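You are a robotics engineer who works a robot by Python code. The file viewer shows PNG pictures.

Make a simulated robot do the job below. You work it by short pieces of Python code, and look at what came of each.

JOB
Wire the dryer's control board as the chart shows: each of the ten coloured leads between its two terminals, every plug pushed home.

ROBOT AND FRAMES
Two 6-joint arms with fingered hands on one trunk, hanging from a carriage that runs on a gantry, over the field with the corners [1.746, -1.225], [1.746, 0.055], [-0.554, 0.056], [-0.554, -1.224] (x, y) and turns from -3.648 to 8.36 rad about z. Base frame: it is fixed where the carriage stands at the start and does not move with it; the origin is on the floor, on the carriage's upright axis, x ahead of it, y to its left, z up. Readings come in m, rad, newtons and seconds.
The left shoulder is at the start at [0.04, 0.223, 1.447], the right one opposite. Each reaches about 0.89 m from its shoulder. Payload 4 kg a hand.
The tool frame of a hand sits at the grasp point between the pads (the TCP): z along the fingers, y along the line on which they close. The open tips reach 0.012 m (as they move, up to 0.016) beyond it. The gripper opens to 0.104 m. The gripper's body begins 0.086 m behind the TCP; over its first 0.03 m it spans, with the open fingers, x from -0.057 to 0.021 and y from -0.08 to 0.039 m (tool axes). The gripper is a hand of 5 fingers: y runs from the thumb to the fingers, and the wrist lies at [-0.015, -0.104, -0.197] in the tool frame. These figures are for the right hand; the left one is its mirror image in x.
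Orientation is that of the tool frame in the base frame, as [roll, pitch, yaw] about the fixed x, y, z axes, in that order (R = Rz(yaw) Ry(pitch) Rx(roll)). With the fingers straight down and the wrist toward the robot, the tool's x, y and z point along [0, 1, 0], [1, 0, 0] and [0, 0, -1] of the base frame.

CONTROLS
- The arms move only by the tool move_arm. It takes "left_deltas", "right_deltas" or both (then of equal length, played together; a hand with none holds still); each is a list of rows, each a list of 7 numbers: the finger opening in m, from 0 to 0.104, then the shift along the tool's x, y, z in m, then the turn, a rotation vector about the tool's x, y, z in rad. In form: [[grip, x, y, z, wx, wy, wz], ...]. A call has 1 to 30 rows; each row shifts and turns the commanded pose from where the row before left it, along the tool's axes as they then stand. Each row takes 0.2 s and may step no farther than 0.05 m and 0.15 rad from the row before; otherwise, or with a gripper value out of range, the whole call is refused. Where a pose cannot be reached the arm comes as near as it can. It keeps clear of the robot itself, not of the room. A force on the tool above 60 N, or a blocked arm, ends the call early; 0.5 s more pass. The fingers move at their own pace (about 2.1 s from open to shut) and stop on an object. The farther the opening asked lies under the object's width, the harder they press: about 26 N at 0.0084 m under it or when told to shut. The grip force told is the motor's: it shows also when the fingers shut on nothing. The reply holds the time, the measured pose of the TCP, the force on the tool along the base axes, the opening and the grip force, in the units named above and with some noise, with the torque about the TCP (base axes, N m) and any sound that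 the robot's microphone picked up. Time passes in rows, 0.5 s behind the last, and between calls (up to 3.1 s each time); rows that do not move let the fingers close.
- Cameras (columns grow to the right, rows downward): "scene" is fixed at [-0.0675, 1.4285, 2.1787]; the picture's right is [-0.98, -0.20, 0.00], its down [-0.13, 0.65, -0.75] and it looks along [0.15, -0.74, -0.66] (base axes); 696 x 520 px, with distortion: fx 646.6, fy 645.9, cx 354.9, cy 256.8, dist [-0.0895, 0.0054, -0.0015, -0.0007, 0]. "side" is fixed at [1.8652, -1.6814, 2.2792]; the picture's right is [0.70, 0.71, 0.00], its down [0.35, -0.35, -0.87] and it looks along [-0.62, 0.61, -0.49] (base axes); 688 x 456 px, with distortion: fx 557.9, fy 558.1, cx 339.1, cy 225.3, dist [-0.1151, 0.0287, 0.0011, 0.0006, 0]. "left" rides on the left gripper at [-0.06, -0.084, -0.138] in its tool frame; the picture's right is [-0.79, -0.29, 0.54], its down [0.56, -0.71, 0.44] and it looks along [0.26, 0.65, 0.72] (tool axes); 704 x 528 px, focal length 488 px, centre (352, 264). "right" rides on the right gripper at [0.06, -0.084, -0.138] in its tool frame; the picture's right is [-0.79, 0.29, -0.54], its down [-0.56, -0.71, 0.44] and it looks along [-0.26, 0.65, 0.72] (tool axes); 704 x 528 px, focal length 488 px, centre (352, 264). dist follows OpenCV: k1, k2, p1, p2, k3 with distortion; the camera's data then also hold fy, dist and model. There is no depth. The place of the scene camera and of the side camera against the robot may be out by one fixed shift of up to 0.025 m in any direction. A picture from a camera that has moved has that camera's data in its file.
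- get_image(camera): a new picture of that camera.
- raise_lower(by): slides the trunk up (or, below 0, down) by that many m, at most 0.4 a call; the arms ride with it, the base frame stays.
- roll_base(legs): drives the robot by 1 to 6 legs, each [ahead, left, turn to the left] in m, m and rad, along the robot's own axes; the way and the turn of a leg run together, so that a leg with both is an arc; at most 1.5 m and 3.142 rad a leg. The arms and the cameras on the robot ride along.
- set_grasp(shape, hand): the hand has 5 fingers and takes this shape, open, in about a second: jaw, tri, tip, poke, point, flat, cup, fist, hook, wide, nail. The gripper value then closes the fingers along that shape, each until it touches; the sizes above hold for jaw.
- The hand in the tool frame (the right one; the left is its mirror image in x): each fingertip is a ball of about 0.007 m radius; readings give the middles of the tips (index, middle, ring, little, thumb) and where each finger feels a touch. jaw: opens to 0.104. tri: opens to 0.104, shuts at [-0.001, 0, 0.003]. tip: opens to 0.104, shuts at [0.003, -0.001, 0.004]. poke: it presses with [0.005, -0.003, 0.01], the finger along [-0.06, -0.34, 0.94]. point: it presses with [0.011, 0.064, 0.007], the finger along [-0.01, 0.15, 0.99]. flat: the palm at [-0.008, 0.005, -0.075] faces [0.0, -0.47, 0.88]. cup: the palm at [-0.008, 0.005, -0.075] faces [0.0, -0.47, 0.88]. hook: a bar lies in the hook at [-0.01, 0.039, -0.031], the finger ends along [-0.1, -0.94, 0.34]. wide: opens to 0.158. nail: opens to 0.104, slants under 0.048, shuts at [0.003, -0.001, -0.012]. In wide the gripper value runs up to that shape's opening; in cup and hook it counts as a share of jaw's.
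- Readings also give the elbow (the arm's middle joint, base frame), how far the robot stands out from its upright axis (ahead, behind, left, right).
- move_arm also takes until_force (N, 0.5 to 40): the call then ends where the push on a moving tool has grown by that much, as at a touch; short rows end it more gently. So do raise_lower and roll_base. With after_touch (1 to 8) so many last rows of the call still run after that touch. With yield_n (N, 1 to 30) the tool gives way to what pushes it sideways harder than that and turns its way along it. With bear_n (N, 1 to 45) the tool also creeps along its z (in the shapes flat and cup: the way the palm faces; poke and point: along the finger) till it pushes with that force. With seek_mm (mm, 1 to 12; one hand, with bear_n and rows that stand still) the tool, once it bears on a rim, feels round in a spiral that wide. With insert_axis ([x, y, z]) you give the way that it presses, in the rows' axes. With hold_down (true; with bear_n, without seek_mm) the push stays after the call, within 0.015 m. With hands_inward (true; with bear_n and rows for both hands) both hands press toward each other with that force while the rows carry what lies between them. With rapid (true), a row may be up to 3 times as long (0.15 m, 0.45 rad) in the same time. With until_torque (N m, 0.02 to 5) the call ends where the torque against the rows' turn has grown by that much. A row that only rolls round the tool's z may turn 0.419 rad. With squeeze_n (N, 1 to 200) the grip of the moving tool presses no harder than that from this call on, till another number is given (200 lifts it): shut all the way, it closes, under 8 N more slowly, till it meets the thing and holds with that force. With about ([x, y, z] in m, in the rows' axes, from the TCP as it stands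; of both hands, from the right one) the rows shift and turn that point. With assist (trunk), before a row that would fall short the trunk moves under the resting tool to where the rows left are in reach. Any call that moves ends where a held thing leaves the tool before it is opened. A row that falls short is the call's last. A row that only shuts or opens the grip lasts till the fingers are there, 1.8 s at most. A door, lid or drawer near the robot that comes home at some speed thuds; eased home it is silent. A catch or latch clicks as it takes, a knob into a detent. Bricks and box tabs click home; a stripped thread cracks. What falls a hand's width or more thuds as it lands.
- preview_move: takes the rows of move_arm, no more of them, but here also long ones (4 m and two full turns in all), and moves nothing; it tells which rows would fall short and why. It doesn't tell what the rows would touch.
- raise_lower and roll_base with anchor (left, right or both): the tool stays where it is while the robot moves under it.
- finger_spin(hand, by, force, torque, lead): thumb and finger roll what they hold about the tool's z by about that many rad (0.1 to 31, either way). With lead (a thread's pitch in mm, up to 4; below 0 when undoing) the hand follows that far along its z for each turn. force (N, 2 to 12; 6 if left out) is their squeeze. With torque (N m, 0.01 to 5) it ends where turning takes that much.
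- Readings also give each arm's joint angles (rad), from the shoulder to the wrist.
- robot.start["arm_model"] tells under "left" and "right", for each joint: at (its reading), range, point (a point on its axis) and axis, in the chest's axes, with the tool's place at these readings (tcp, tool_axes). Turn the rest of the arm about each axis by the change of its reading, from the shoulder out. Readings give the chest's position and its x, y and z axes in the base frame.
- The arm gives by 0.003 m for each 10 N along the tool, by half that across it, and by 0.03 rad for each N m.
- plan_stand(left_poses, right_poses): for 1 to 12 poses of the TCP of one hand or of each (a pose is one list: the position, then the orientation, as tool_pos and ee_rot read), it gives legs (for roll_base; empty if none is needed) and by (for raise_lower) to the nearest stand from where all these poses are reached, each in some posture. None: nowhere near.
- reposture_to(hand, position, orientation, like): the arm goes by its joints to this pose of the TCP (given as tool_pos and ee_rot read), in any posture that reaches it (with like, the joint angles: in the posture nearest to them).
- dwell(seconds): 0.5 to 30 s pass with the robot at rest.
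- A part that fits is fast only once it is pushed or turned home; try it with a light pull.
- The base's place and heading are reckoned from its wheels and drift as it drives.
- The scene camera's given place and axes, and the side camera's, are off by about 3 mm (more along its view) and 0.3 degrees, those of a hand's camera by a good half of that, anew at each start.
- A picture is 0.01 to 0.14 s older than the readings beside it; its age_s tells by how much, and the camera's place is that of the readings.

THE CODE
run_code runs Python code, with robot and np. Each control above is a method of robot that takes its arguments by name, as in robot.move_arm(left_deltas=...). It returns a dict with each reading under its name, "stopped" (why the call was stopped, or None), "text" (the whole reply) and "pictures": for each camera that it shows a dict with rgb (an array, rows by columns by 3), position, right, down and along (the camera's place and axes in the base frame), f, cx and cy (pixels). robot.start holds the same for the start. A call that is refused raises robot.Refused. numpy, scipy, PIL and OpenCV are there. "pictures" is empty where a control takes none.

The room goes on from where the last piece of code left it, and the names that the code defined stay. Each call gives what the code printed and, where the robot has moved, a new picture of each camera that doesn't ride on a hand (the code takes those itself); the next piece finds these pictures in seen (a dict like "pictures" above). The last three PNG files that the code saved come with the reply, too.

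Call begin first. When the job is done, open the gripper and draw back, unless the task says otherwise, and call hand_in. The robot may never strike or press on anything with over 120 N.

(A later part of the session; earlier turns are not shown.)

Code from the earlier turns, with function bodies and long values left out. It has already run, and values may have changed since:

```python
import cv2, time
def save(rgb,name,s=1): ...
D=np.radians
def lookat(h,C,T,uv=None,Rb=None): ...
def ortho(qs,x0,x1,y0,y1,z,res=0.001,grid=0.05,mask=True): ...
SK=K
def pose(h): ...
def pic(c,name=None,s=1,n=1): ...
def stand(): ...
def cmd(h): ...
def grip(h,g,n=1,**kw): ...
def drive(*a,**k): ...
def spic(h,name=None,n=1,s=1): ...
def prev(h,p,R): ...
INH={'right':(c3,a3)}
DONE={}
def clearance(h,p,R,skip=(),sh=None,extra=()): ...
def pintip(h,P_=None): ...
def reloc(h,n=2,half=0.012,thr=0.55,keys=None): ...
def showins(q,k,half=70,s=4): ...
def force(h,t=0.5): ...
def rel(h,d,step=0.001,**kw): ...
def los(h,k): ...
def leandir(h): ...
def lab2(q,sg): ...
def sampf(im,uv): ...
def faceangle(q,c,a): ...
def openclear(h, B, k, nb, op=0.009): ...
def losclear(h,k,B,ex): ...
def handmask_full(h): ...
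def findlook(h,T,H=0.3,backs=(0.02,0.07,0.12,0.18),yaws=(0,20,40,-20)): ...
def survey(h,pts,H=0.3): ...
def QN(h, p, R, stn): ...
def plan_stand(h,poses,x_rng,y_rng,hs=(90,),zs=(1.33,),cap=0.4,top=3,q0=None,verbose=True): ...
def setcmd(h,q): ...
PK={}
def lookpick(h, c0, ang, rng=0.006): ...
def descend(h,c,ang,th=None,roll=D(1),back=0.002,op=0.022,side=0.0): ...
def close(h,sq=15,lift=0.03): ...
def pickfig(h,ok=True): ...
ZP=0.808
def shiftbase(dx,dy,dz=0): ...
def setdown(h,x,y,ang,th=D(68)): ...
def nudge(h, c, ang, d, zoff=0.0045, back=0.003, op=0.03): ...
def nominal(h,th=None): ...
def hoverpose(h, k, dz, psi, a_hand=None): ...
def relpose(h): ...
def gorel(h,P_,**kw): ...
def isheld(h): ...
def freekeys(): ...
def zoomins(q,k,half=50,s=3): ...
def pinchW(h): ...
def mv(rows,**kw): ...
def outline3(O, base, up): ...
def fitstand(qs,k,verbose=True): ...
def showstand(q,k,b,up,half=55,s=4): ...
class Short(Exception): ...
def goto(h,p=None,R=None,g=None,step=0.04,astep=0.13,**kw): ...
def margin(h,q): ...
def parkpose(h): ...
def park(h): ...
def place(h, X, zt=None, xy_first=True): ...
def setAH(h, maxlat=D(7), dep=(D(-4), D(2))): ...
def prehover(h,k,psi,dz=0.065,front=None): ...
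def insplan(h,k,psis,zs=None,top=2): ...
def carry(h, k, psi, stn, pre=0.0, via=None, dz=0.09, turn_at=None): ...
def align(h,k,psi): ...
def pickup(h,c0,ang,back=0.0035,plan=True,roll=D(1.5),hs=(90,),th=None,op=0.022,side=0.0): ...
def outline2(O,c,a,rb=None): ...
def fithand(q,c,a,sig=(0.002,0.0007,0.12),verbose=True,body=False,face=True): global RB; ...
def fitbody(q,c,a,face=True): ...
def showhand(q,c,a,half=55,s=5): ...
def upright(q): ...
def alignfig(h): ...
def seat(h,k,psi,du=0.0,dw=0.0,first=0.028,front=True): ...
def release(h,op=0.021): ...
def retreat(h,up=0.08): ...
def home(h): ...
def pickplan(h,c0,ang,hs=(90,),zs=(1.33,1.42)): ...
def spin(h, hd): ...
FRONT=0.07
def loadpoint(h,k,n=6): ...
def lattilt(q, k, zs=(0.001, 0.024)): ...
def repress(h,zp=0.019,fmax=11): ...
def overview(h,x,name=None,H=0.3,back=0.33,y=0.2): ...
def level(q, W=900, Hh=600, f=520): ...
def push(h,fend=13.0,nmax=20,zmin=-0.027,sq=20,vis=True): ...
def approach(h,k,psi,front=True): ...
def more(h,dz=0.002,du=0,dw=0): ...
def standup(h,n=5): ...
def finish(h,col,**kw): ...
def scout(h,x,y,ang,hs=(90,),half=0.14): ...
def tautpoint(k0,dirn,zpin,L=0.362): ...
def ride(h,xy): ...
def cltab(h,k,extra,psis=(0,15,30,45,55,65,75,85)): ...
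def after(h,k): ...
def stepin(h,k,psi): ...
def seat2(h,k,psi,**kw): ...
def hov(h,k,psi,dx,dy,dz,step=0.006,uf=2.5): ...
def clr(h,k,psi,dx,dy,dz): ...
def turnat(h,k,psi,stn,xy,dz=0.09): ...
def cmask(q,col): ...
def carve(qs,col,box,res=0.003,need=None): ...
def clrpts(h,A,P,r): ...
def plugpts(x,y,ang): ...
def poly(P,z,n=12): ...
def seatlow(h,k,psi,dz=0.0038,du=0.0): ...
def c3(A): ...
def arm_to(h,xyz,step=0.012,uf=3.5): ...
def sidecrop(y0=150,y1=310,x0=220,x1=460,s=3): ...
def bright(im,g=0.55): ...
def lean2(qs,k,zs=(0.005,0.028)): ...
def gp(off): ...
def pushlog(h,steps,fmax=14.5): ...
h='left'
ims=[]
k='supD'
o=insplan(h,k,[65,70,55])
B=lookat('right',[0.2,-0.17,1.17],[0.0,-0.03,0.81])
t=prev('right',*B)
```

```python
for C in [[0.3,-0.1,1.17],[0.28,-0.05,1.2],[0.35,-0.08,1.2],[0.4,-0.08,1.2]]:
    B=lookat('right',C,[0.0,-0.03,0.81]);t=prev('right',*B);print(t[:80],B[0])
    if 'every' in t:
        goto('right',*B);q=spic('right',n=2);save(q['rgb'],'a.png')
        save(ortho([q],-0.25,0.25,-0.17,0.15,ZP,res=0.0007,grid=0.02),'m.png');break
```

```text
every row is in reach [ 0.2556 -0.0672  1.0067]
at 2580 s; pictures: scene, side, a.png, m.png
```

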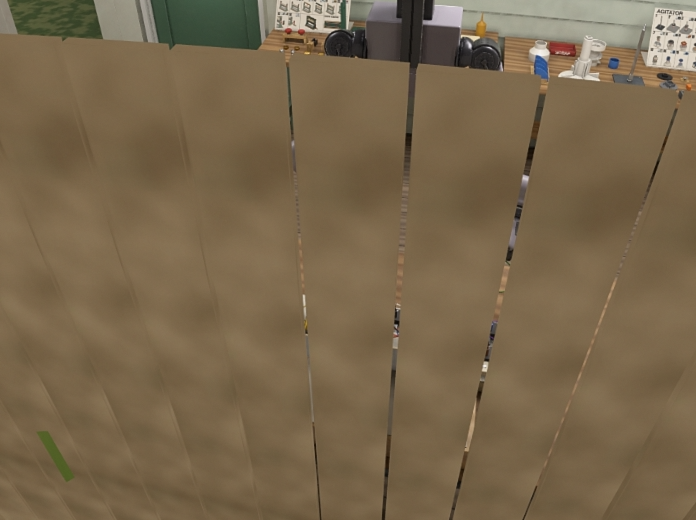

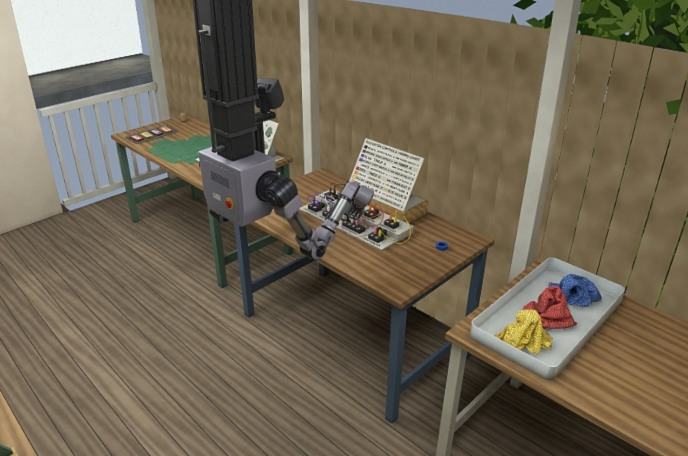

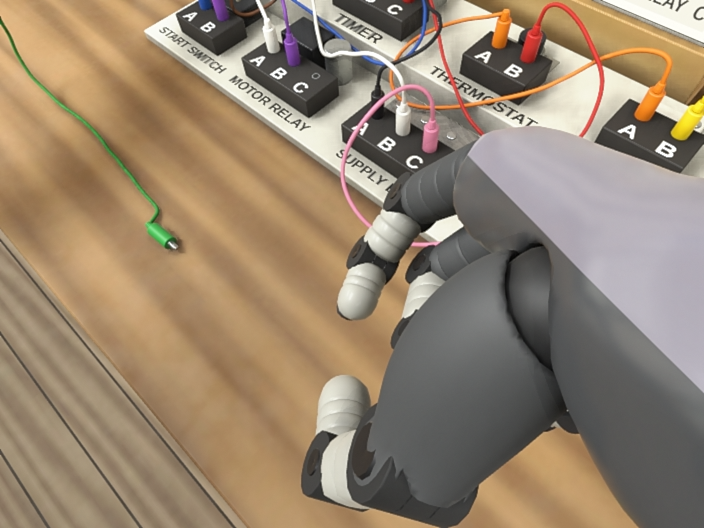

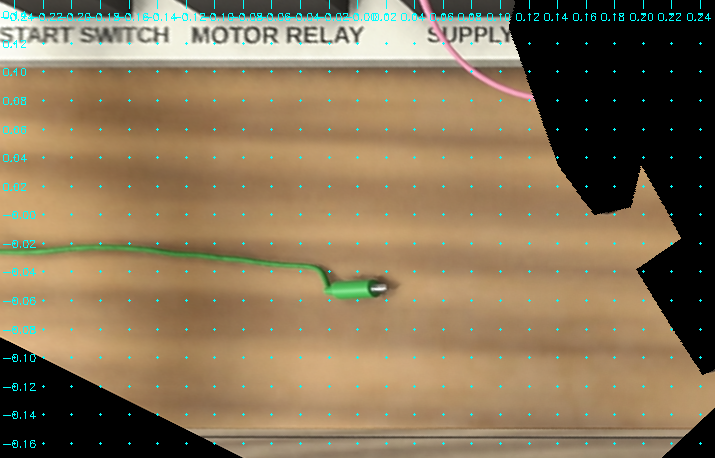

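```python
park('right')
print(FRONT,o[2],o[3])
Hr,mid=turnat(h,k,o[2],o[3],(0.0,0.03),dz=0.08)
print(stand(),pintip(h))
```

```text
0.07 -70 (np.float64(0.48826122299943064), np.float64(-0.4139778320701828), 1.5707963267948966, np.float64(1.3298757701759392))
stand for turn [ 0.3304 -0.4921] hand then at [0.0187 0.0378]
[ 0.1261 -0.5376  1.5922  1.3307] [-0.1615 -0.0114  0.9506]
at 2582 s; pictures: scene, side
```

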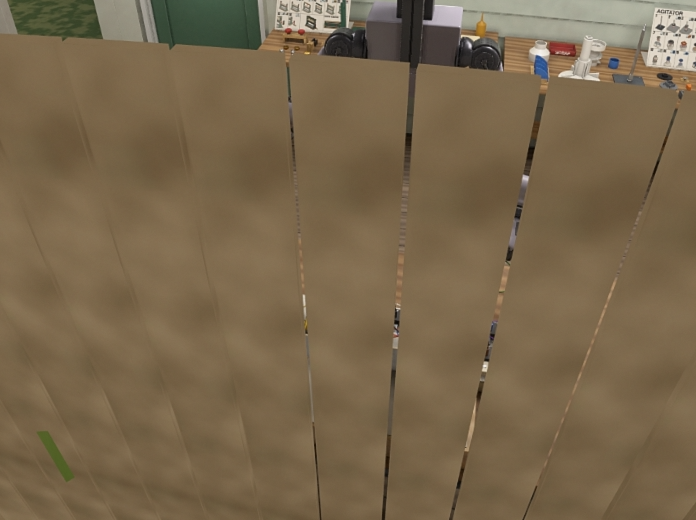

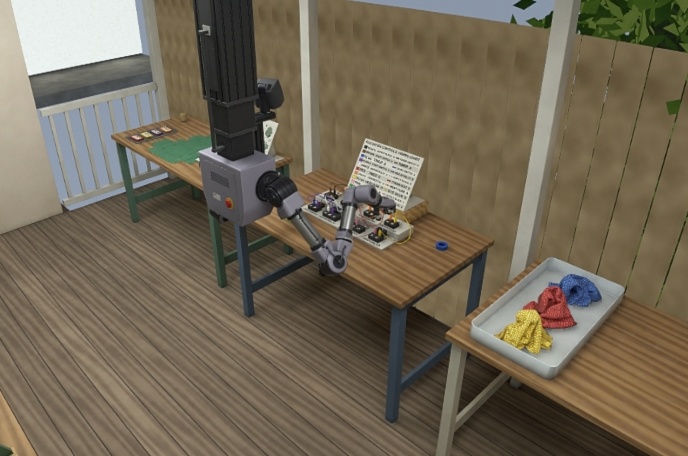

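```python
carry(h,k,o[2],o[3],turn_at=(-0.02,0.02),via=[(0.14,0.03)],dz=0.08)
q=align(h,k,o[2])
save(np.hstack([upright(q),cv2.resize(sidecrop(),(1056,704))]),'a.png');save(showhand(q,*INH[h],50,4),'m.png')
```

```text
turned at [-0.0321  0.0149  0.9409] [-0.227  0.412  0.     2.011  0.759 -0.44  -1.417]
register ['supD'] corr mm/mrad [ 0.7  0.5  0.2 -0. ] maxres 0.0
  reloc vs cmd mm [ 1.5 -0.  -0.8] [-3. -4.  2.]
  inhand ang [-6.8  0.7] score 3.33 face 6.3 rb 6.18 c [-6.3 -4.4 -8. ] a [-0.904 -0.282  0.322]
  lean in hand lat,depth [2.  9.1]
at 2596 s; pictures: scene, side, a.png, m.png
```

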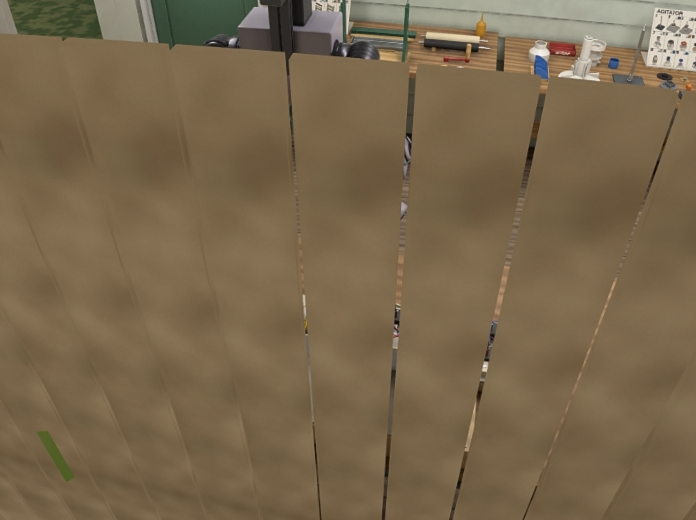

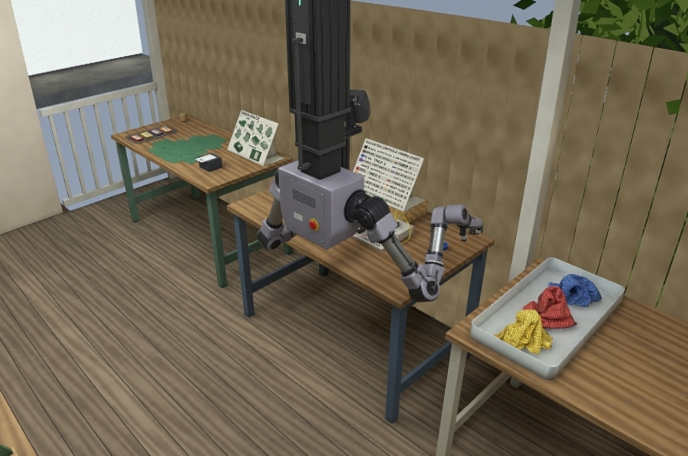

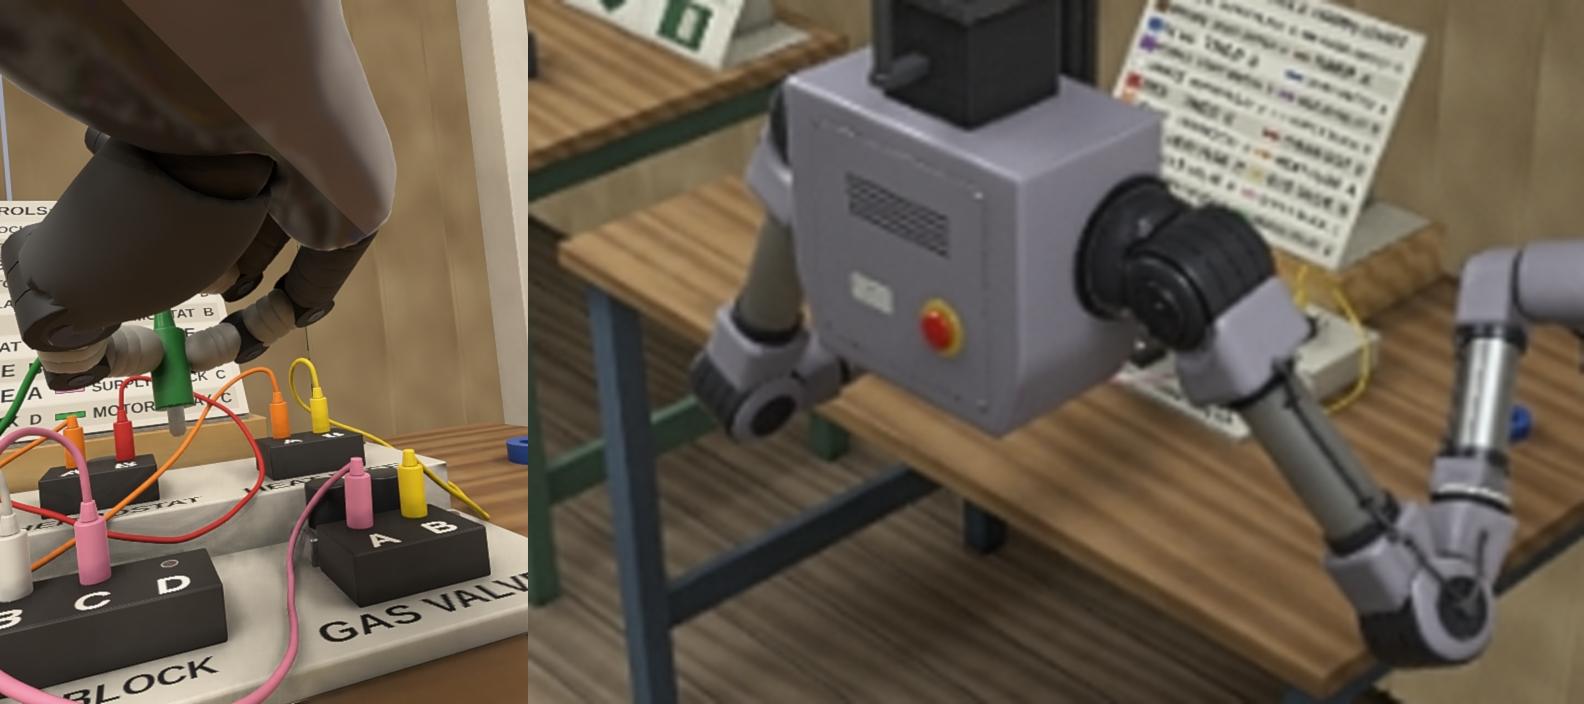

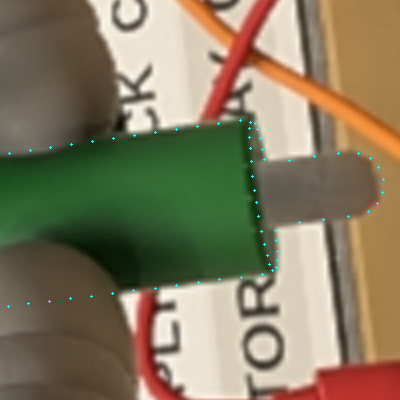

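```python
stepin(h,k,o[2])
```

```text
None [-0.01 -0.17 -0.1 ]
register ['supD'] corr mm/mrad [-0.5 -0.7 -0.4  0. ] maxres 0.01
  reloc vs cmd mm [-0.4 -0.1  2.2] [ 6.  0. -7.]
at 2602 s; pictures: scene, side, m.png
```

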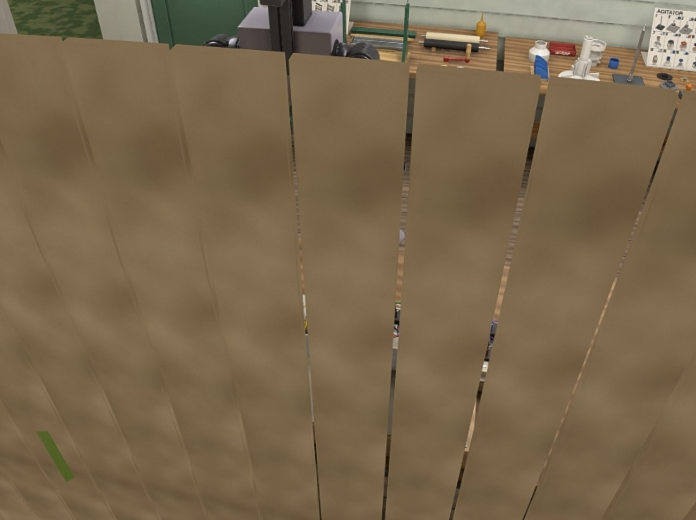

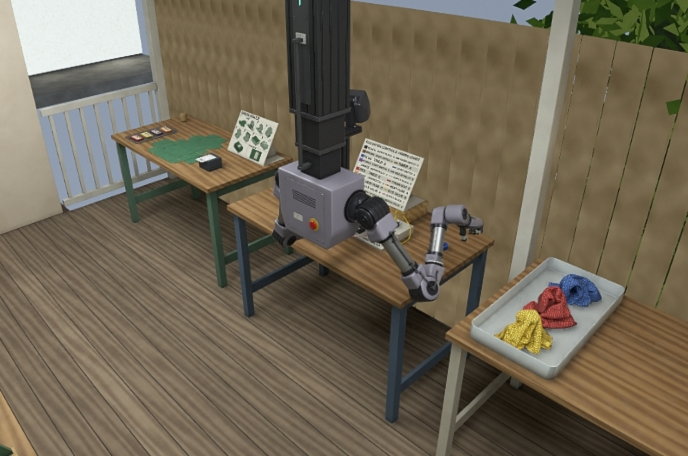

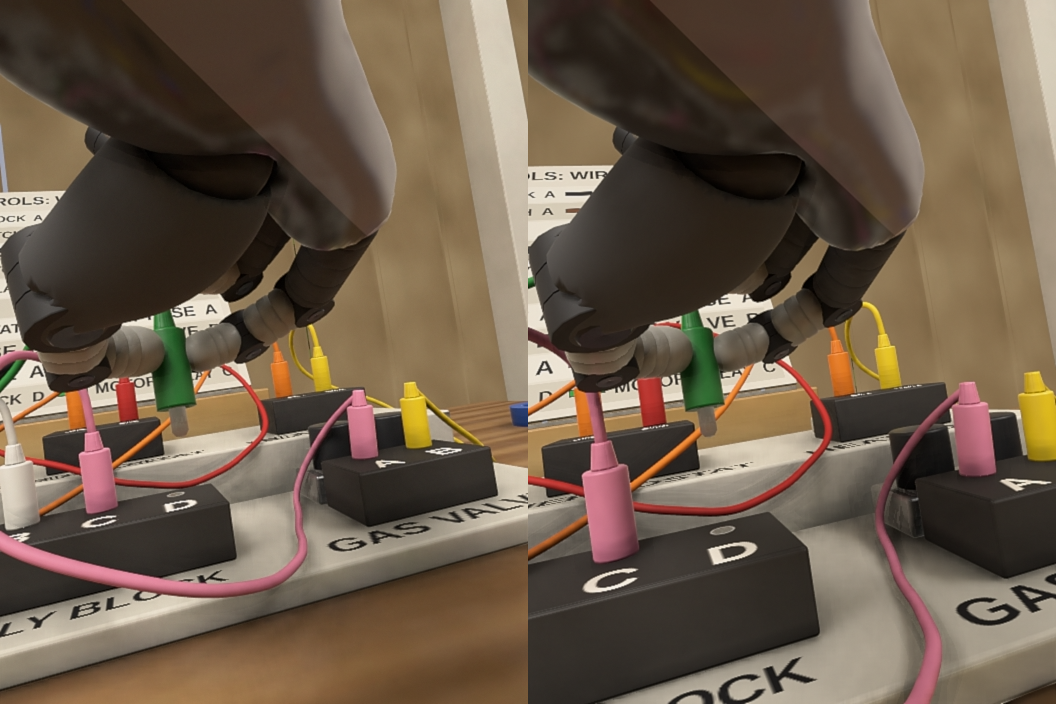

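```python
seat2(h,k,o[2])
```

```text
clearance [(3, 'thumb', 'plug_supC'), (8, 'tips', 'sup'), (15, 'index', 'sup'), (16, 'cam', 'table')]
register: no rings
  inhand ang [-0.5  1.5] score 3.33 face 5.9 rb 6.17 c [-6.5 -4.  -7.8] a [-0.913 -0.258  0.316]
  seat force u,w,z [0.8 0.3 3. ] F0 [-0.01 -0.41 -0.38] tilt u,w deg [-7.  -2.8] slip -0.3 tip [-0.5  0.9 -1.9]
at 2608 s; pictures: scene, side, m.png
```

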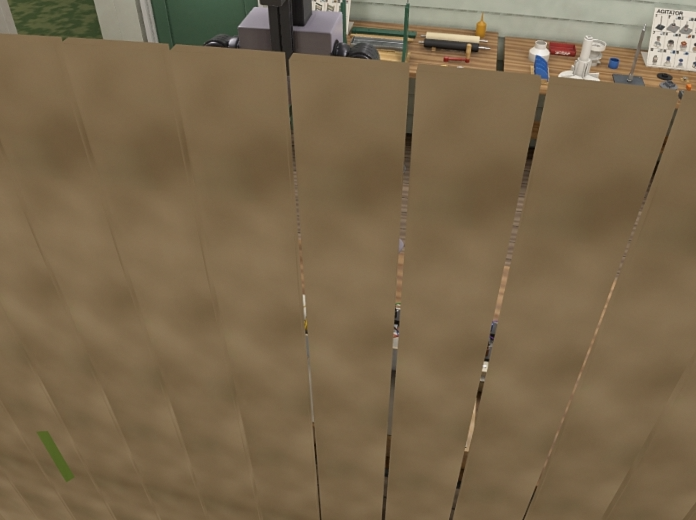

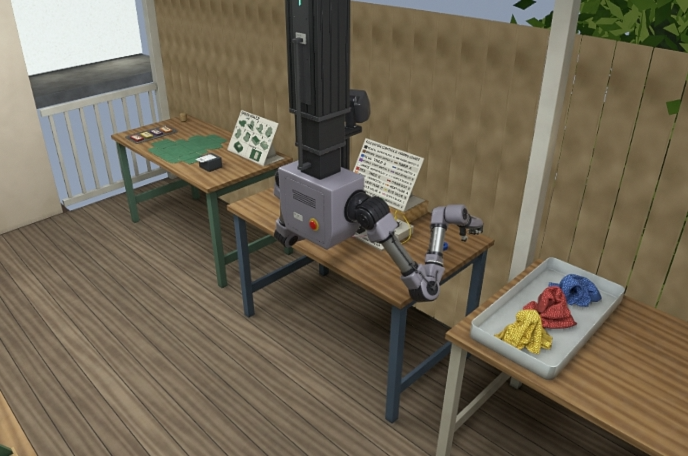

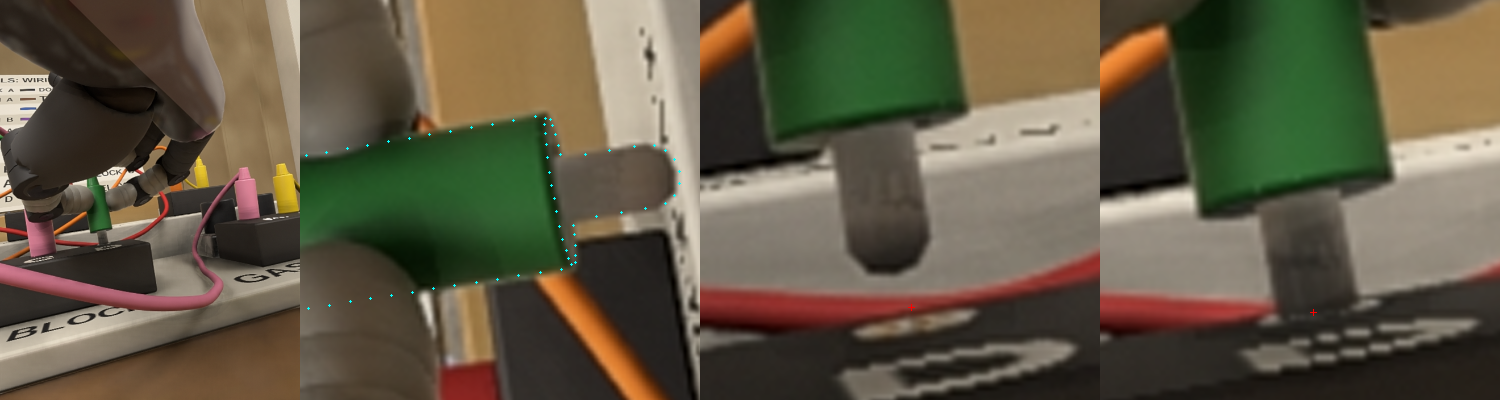

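```python
q=pic(h,n=2);INH[h]=fitbody(q,*fitbody(q,*INH[h]));standup(h,n=4)
q2=pic(h,n=2);c,a=fitbody(q2,*INH[h]);aw=q2['tool'][1]@a;print(np.degrees([aw@PK['u'],aw@PK['w']]),force(h)-PK['F0'],(pinchW(h)-SK[k])*1e3,(q2['position']-SK[k])*1e3)
save(np.hstack([zoomins(q,k,40,5),zoomins(q2,k,40,5),showhand(q2,c,a,50,4)]),'m.png')
```

```text
standup t(-7,-3) F(1.1,0.0,3.0) | t(-5,-2) F(1.5,-0.2,3.4) | t(-2,-1) F(2.2,0.4,3.2) | t(-1,-0) F(1.6,0.3,2.9)
[-1.0576 -0.0773] [-0.21  2.29  3.31] [ 1.6614 -1.9182 23.8709] [ -13.5193 -163.305    11.5316]
at 2612 s; pictures: scene, side, m.png
```

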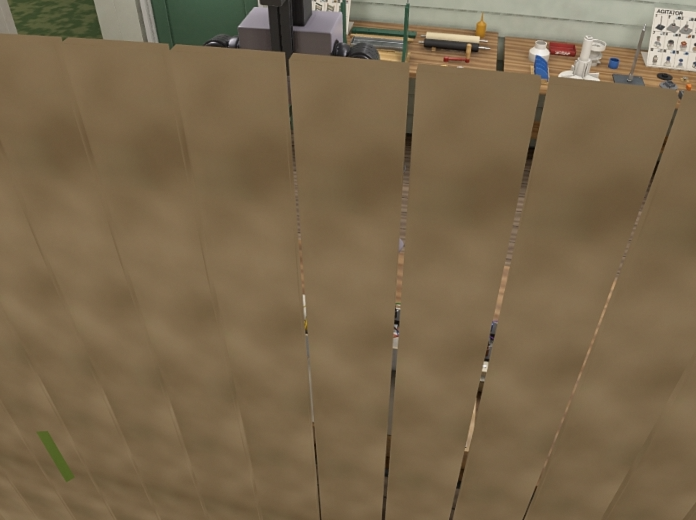

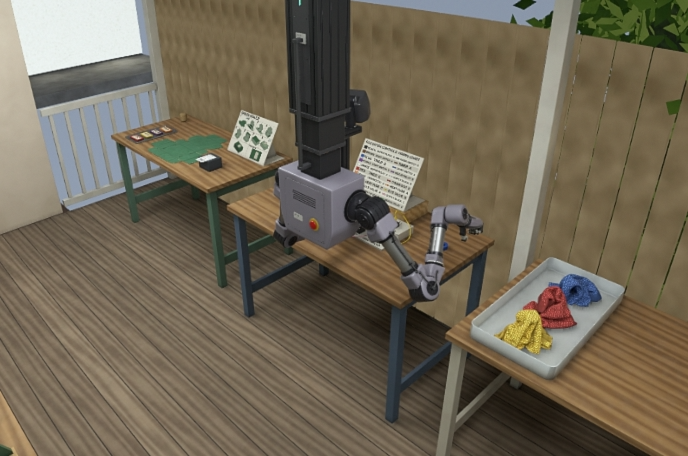

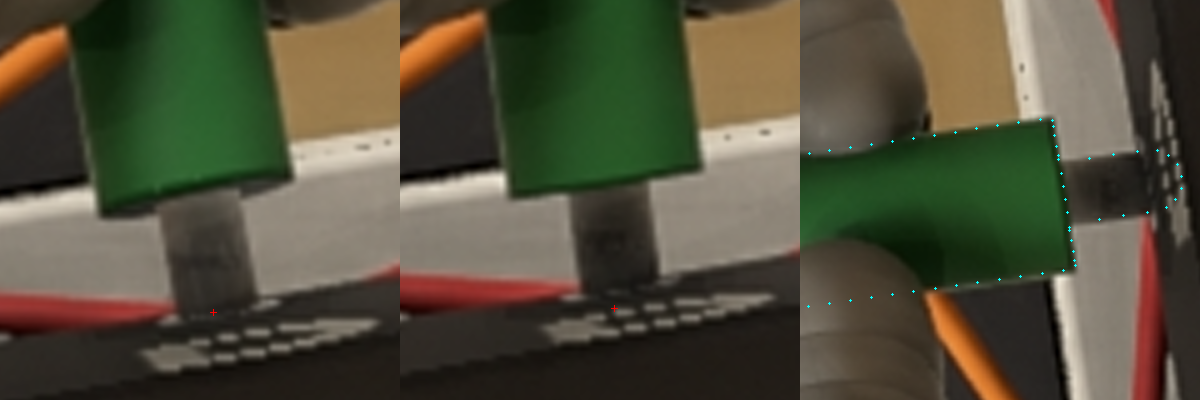

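```python
grip(h,0.0,1,squeeze_n=20)
ims=pushlog(h,[(-0.3,0,1.5),(-0.3,0,1.5),(-0.4,0,1.5),(-0.3,0,1.5),(-0.3,0,1.5),(-0.2,0,1.5)],fmax=13)
save(np.hstack([zoomins(x,k,40,4) for x in ims[-5:]]),'m.png')
```

```text
(-0.3,0.0,1.5) F(1.9,0.5,5.2) z23.8 | (-0.3,0.0,1.5) F(2.3,0.7,5.4) z22.7 | (-0.4,0.0,1.5) F(2.0,0.5,7.6) z21.5 | (-0.3,0.0,1.5) F(1.6,-0.1,8.6) z21.5 | (-0.3,0.0,1.5) F(1.2,0.0,10.1) z19.9 | (-0.2,0.0,1.5) F(1.8,0.3,8.8) z18.5
at 2620 s; pictures: scene, side, m.png
```

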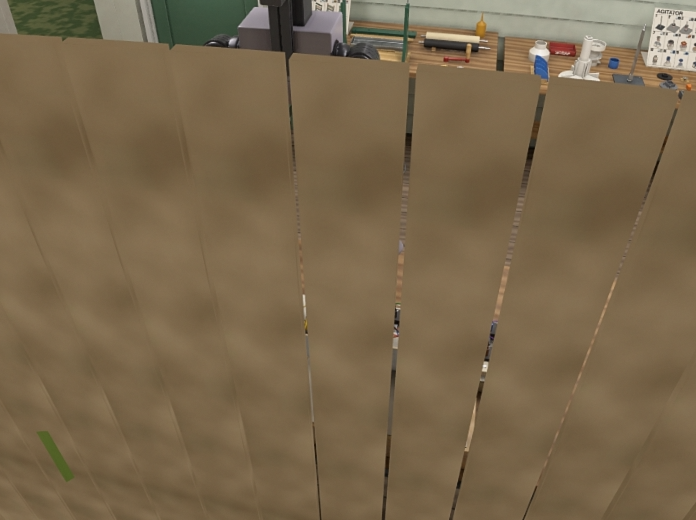

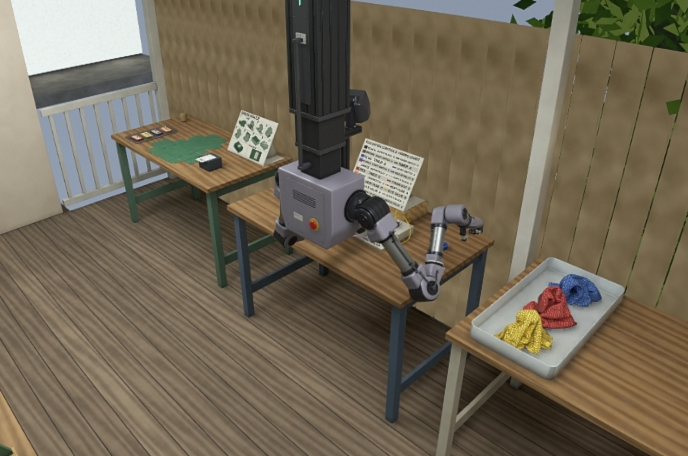

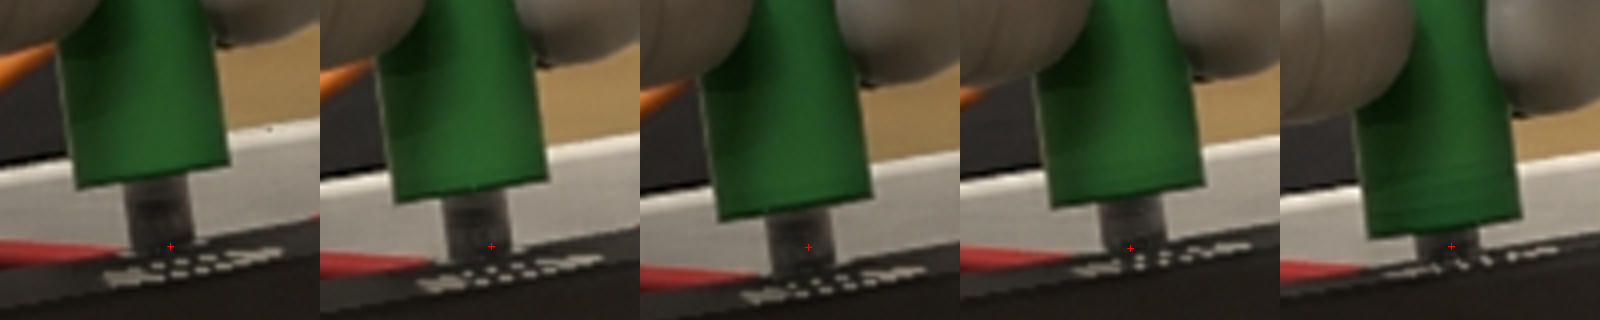

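```python
ims=pushlog(h,[(0,0,1.3)]*8,fmax=13.2)
q=release(h);DONE[k]='green';print('side lean',np.degrees(lattilt(q,k)))
save(np.hstack([zoomins(ims[-1],k,40,5),zoomins(q,k,40,5),cv2.resize(upright(q),(300,400))]),'m.png')
```

```text
(0.0,0.0,1.3) F(1.8,-0.3,8.8) z16.5 | (0.0,0.0,1.3) F(1.1,-0.4,10.2) z15.1 | (0.0,0.0,1.3) F(0.2,-0.7,12.1) z15.0 | (0.0,0.0,1.3) F(-0.6,-0.8,14.7) z14.6
side lean 0.04512373506542547
at 2630 s; pictures: scene, side, m.png
```

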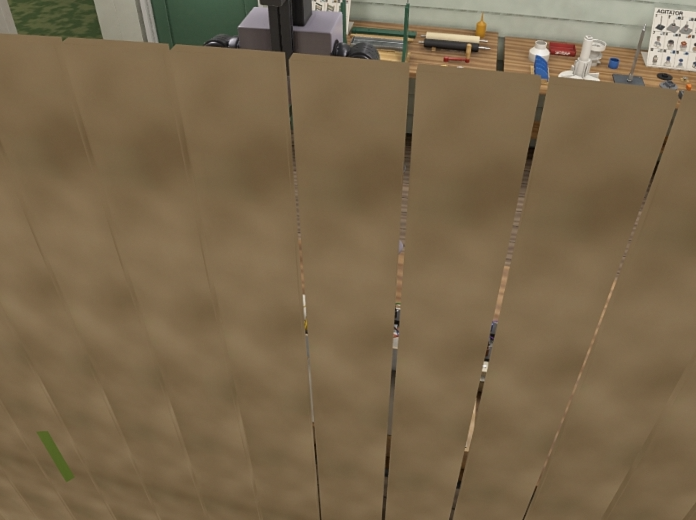

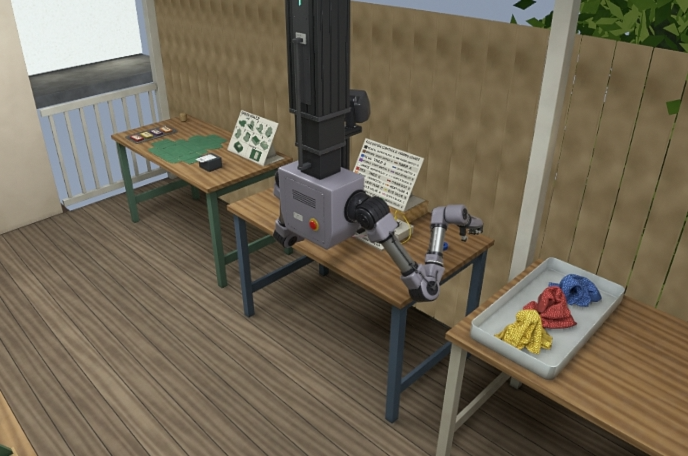

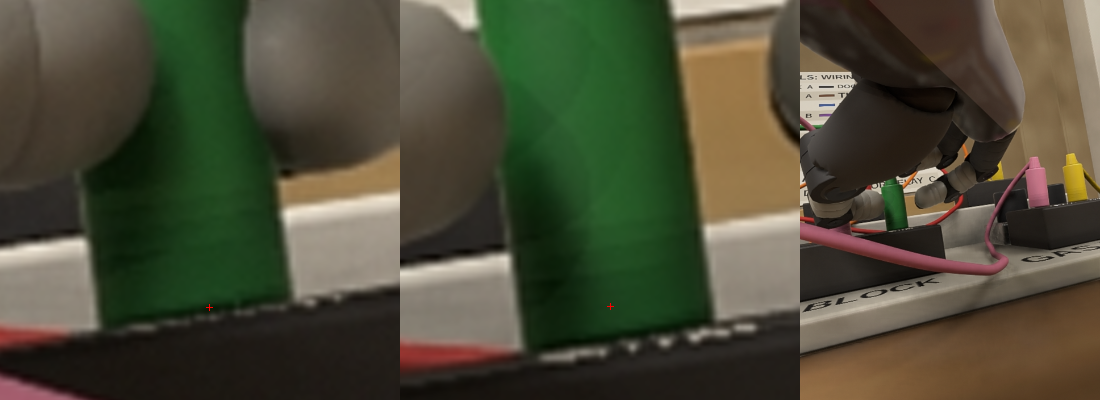

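```python
after(h,k)
V=scout(h,0.02,-0.03,D(0),half=0.18)
```

```text
supD base mm [-0.  -0.1 -0.9] lean x,y deg [-0.1 -1.9] 3.41
  stand [ 0.47 -0.63  1.57  1.33] margin 0.52 q [ 0.56  0.45  0.    0.77  0.94 -0.9  -0.14]
  stand [ 0.47 -0.56  1.57  1.33] margin 0.62 q [ 0.22  0.55  0.    1.22  0.98 -0.91  0.07]
at 2650 s; pictures: scene, side, a.png, m.png
```

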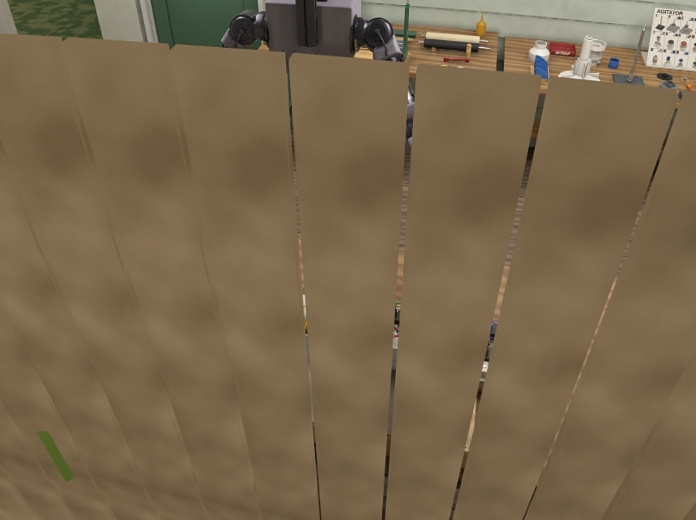

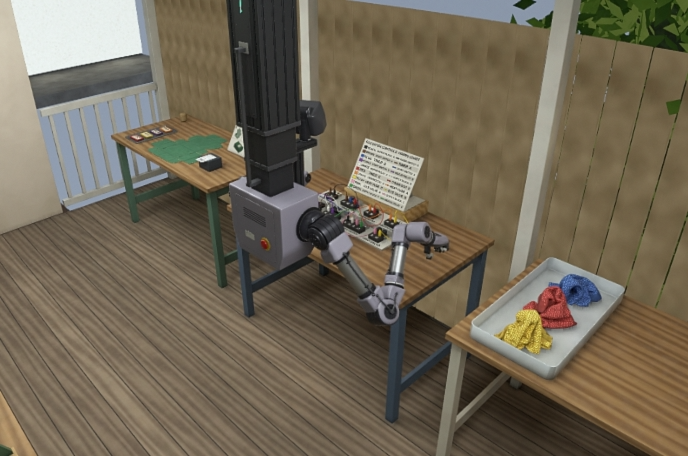

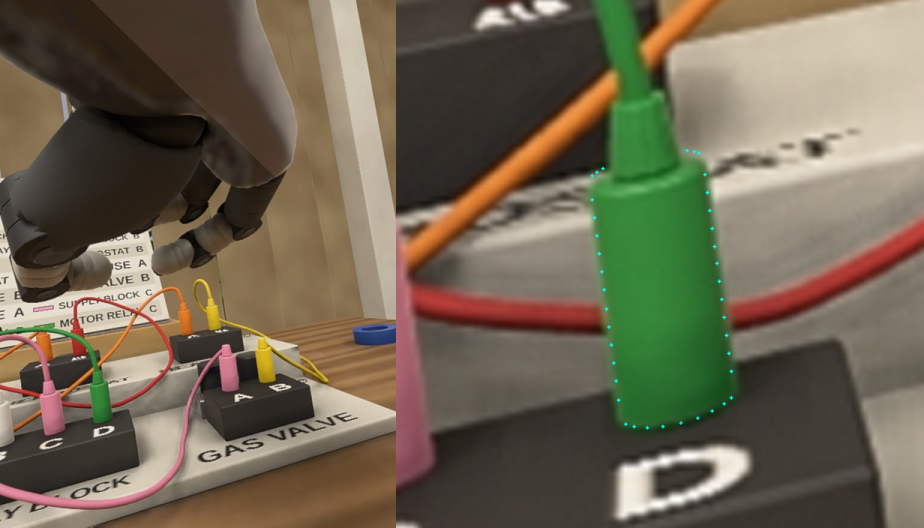

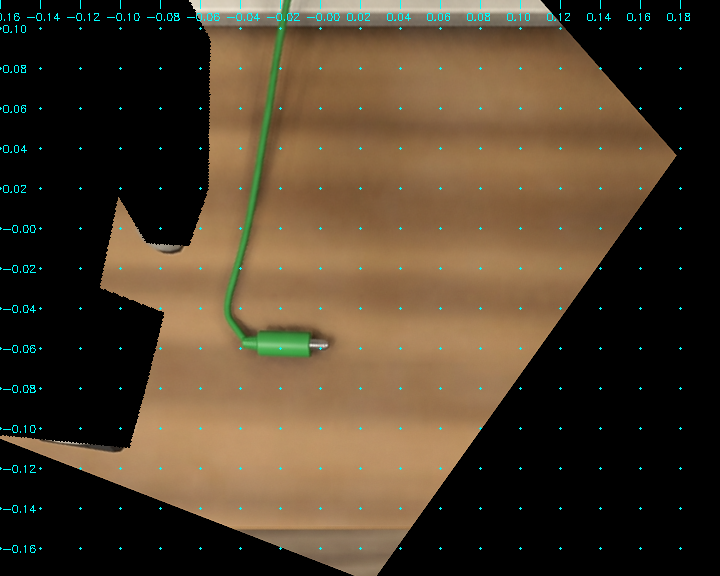

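```python
pickup(h,(-0.018,-0.057),D(0),plan=True,op=0.020,th=D(63))
```

```text
stand [ 0.43 -0.66  1.57  1.33] margin 0.52 q [ 0.56  0.45  0.    0.77  0.94 -0.9  -0.14]
  stand [ 0.36 -0.66  1.57  1.33] margin 0.52 q [ 0.42  0.35  0.    1.05  0.75 -0.92  0.09]
plug [-0.0194 -0.0574  0.808 ] -1.8 6.5
STOPPED: stopped in row 11 (left hand): the force on the tool changed by as much as was asked; the commanded pose now lies on the row's line, as far along as the tool got
  F [1.5, 1.3, -0.1] w 0.0205 gf 0.1 tips [-0.0073, 0.017, -0.0122] [-0.0006, -0.0184, -0.013] [('left_touch', [None, None, None, None, [0.0046, -0.0116, -0.0058]])]
  tips z 0.8071 0.8069
  F [-0.1, -0.2, 3.6] w 0.0072 gf 14.5 tips [-0.0068, 0.0074, -0.0131] [-0.0008, -0.0136, -0.0147] [('left_touch', [[-0.0052, 0.0041, -0.0122], None, None, None, [-0.0004, -0.0084, -0.0112]])]
  F [0.3, -0.4, -0.2] w 0.0069 gf 6.1 tips [-0.0074, 0.0074, -0.0129] [0.0, -0.0132, -0.0129] [('left_touch', [[-0.0058, 0.0042, -0.0109], None, None, None, [-0.0024, -0.0079, -0.0119]])]
  inhand ang [ 0.3 -1. ] score 3.03 face -1.3 rb 6.21 c [ -4.5  -4.1 -10.1] a [-0.852 -0.254  0.458]
at 2666 s; pictures: scene, side, m.png
```

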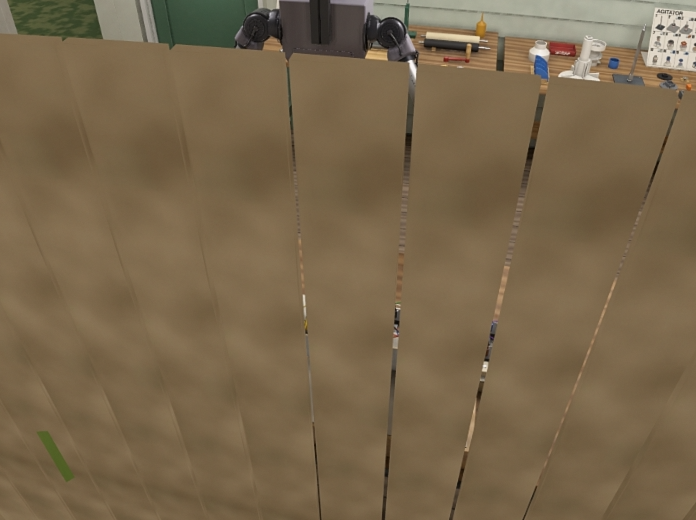

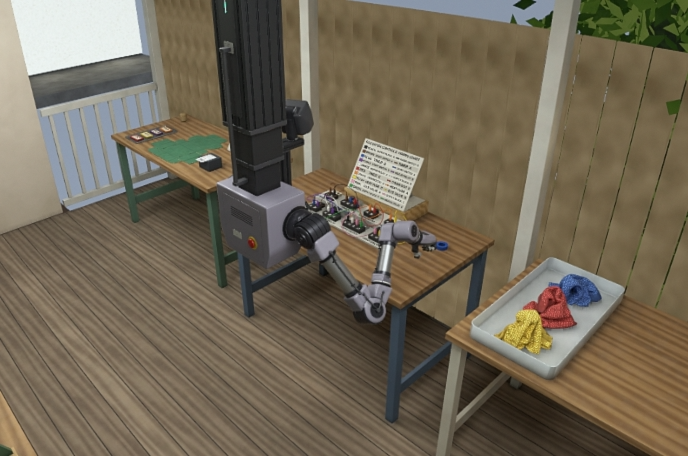

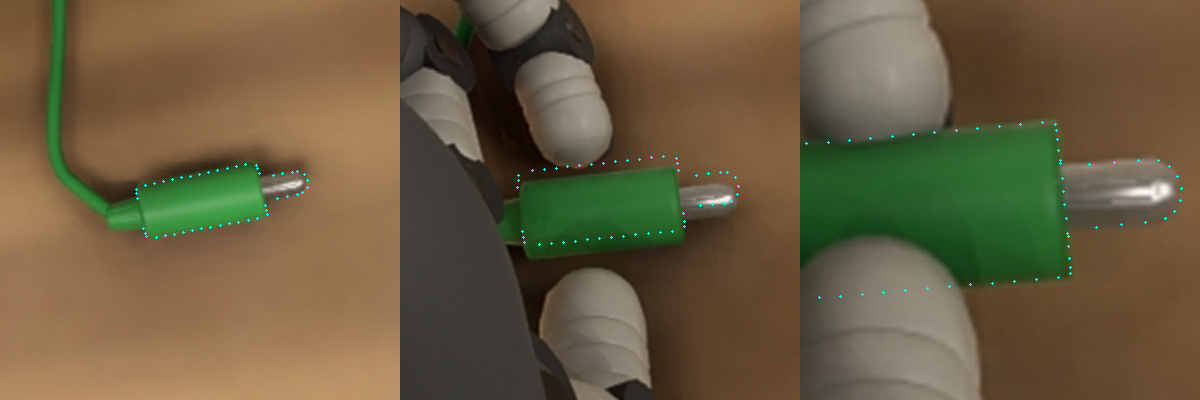

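```python
k='motorC';o=insplan(h,k,[65,70,55])
Hr,mid=turnat(h,k,o[2],o[3],(-0.02,-0.01),dz=0.10)
print(stand(),pintip(h))
```

```text
psi -65 stand [ 0.37 -0.53  1.57  1.33] margin 0.4 q [ 0.51  0.33  0.    0.88  1.63 -0.45 -2.49]
  psi -70 stand [ 0.37 -0.47  1.57  1.33] margin 0.39 q [ 0.27  0.4   0.    1.2   1.59 -0.49 -2.34]
stand for turn [ 0.3718 -0.6521] hand then at [-0.0801 -0.0545]
[ 0.4324 -0.655   1.5907  1.3302] [ 0.0044 -0.0634  0.9151]
at 2666 s; pictures: none, as the robot has not moved
```

```python
rel(h,[0,0,0.03],step=0.015)
drive(mid[0]+0.03,mid[1],np.pi/2)
gorel(h,Hr,step=0.02,astep=0.09);print(isheld(h),pintip(h),force(h))
q=spic(h,n=2);save(upright(q),'a.png')
```

```text
True [ 0.0017 -0.0322  0.9354] [ 0.15 -0.29 -0.1 ]
at 2675 s; pictures: scene, side, a.png
```

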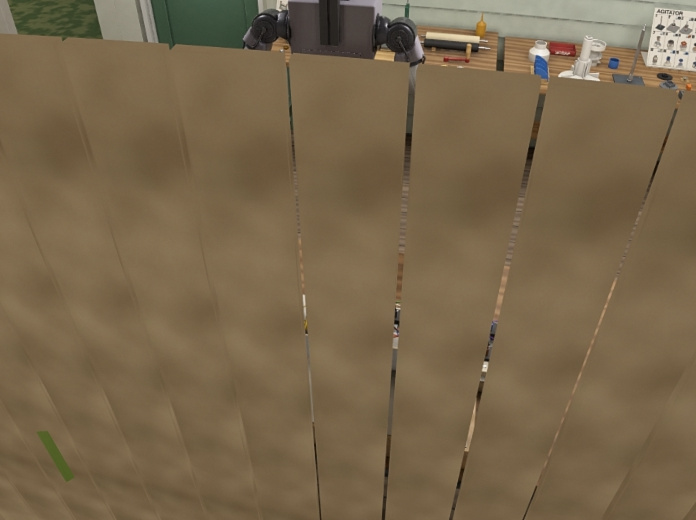

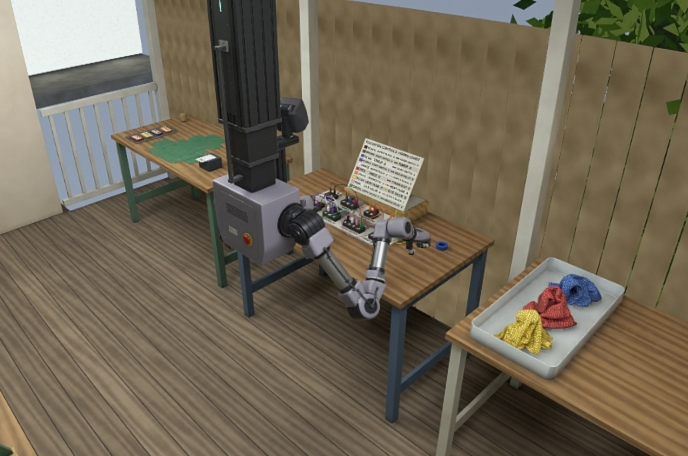

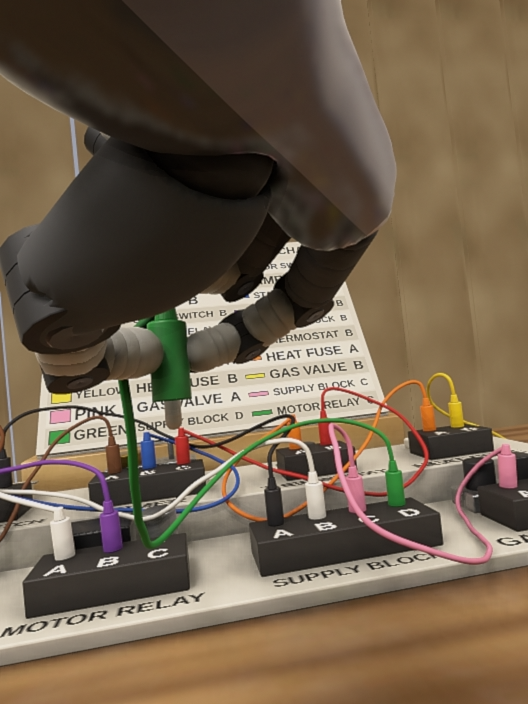

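```python
ims=[]
arm_to(h,pintip(h,cmd(h))+[0,0,0.03])
for xy in [(0.04,0.04),(0.04,0.12)]:
    ride(h,xy);ims.append(upright(spic(h)));print(force(h),stand())
save(np.hstack(ims),'a.png')
```

```text
[-0.26  0.14 -0.34] [ 0.441  -0.5801  1.5904  1.3296]
[-0.22 -0.3  -0.14] [ 0.4422 -0.5021  1.5904  1.3294]
at 2682 s; pictures: scene, side, a.png
```

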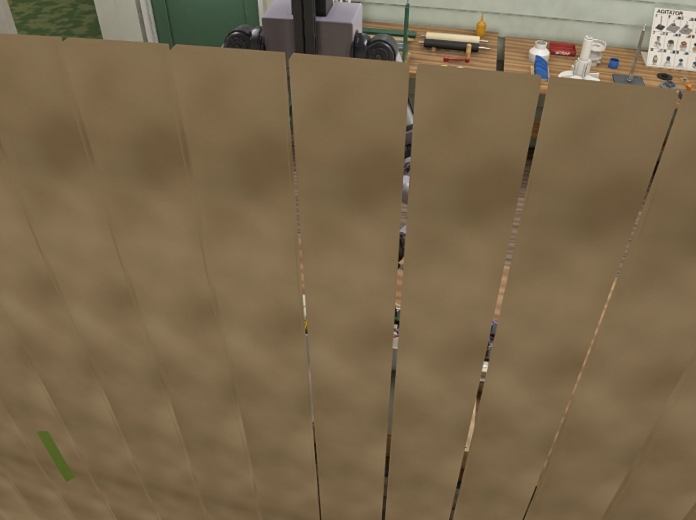

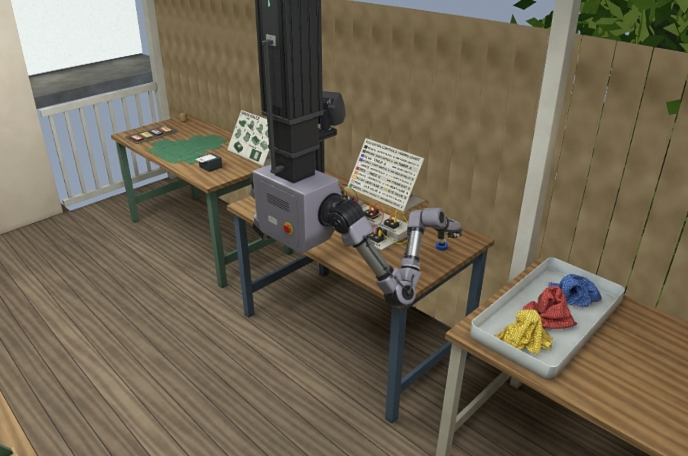

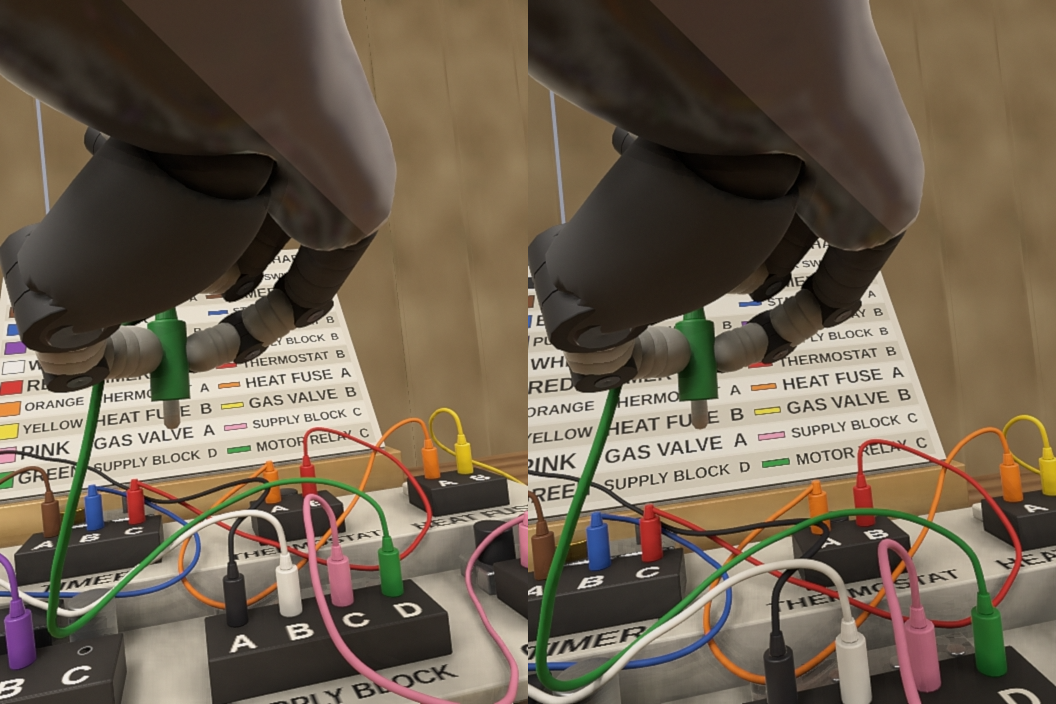

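```python
ims=[]
ride(h,(0.02,0.205));ims.append(upright(spic(h)));print(force(h),stand())
print(c3(cmd(h)) if False else clearance(h,cmd(h)[0]+[-0.02,0,-0.04],cmd(h)[1]))
arm_to(h,pintip(h,cmd(h))+[-0.02,0,-0.04]);ims.append(upright(spic(h)));print(force(h),pintip(h))
save(np.hstack(ims),'a.png')
```

```text
[-0.18 -0.37 -0.26] [ 0.4203 -0.4151  1.5881  1.3304]
{'tips': (77, 'plug_timerC'), 'index': (82, 'plug_timerC'), 'thumb': (72, 'plug_motorB'), 'curl': (96, 'plug_timerC'), 'palm': (97, 'plug_supA'), 'cam': (121, 'table'), 'wrist': (127, 'plug_motorB'), 'stalk': (143, 'table')}
[-0.17 -0.11 -0.05] [0.0034 0.2045 0.9241]
at 2689 s; pictures: scene, side, a.png
```

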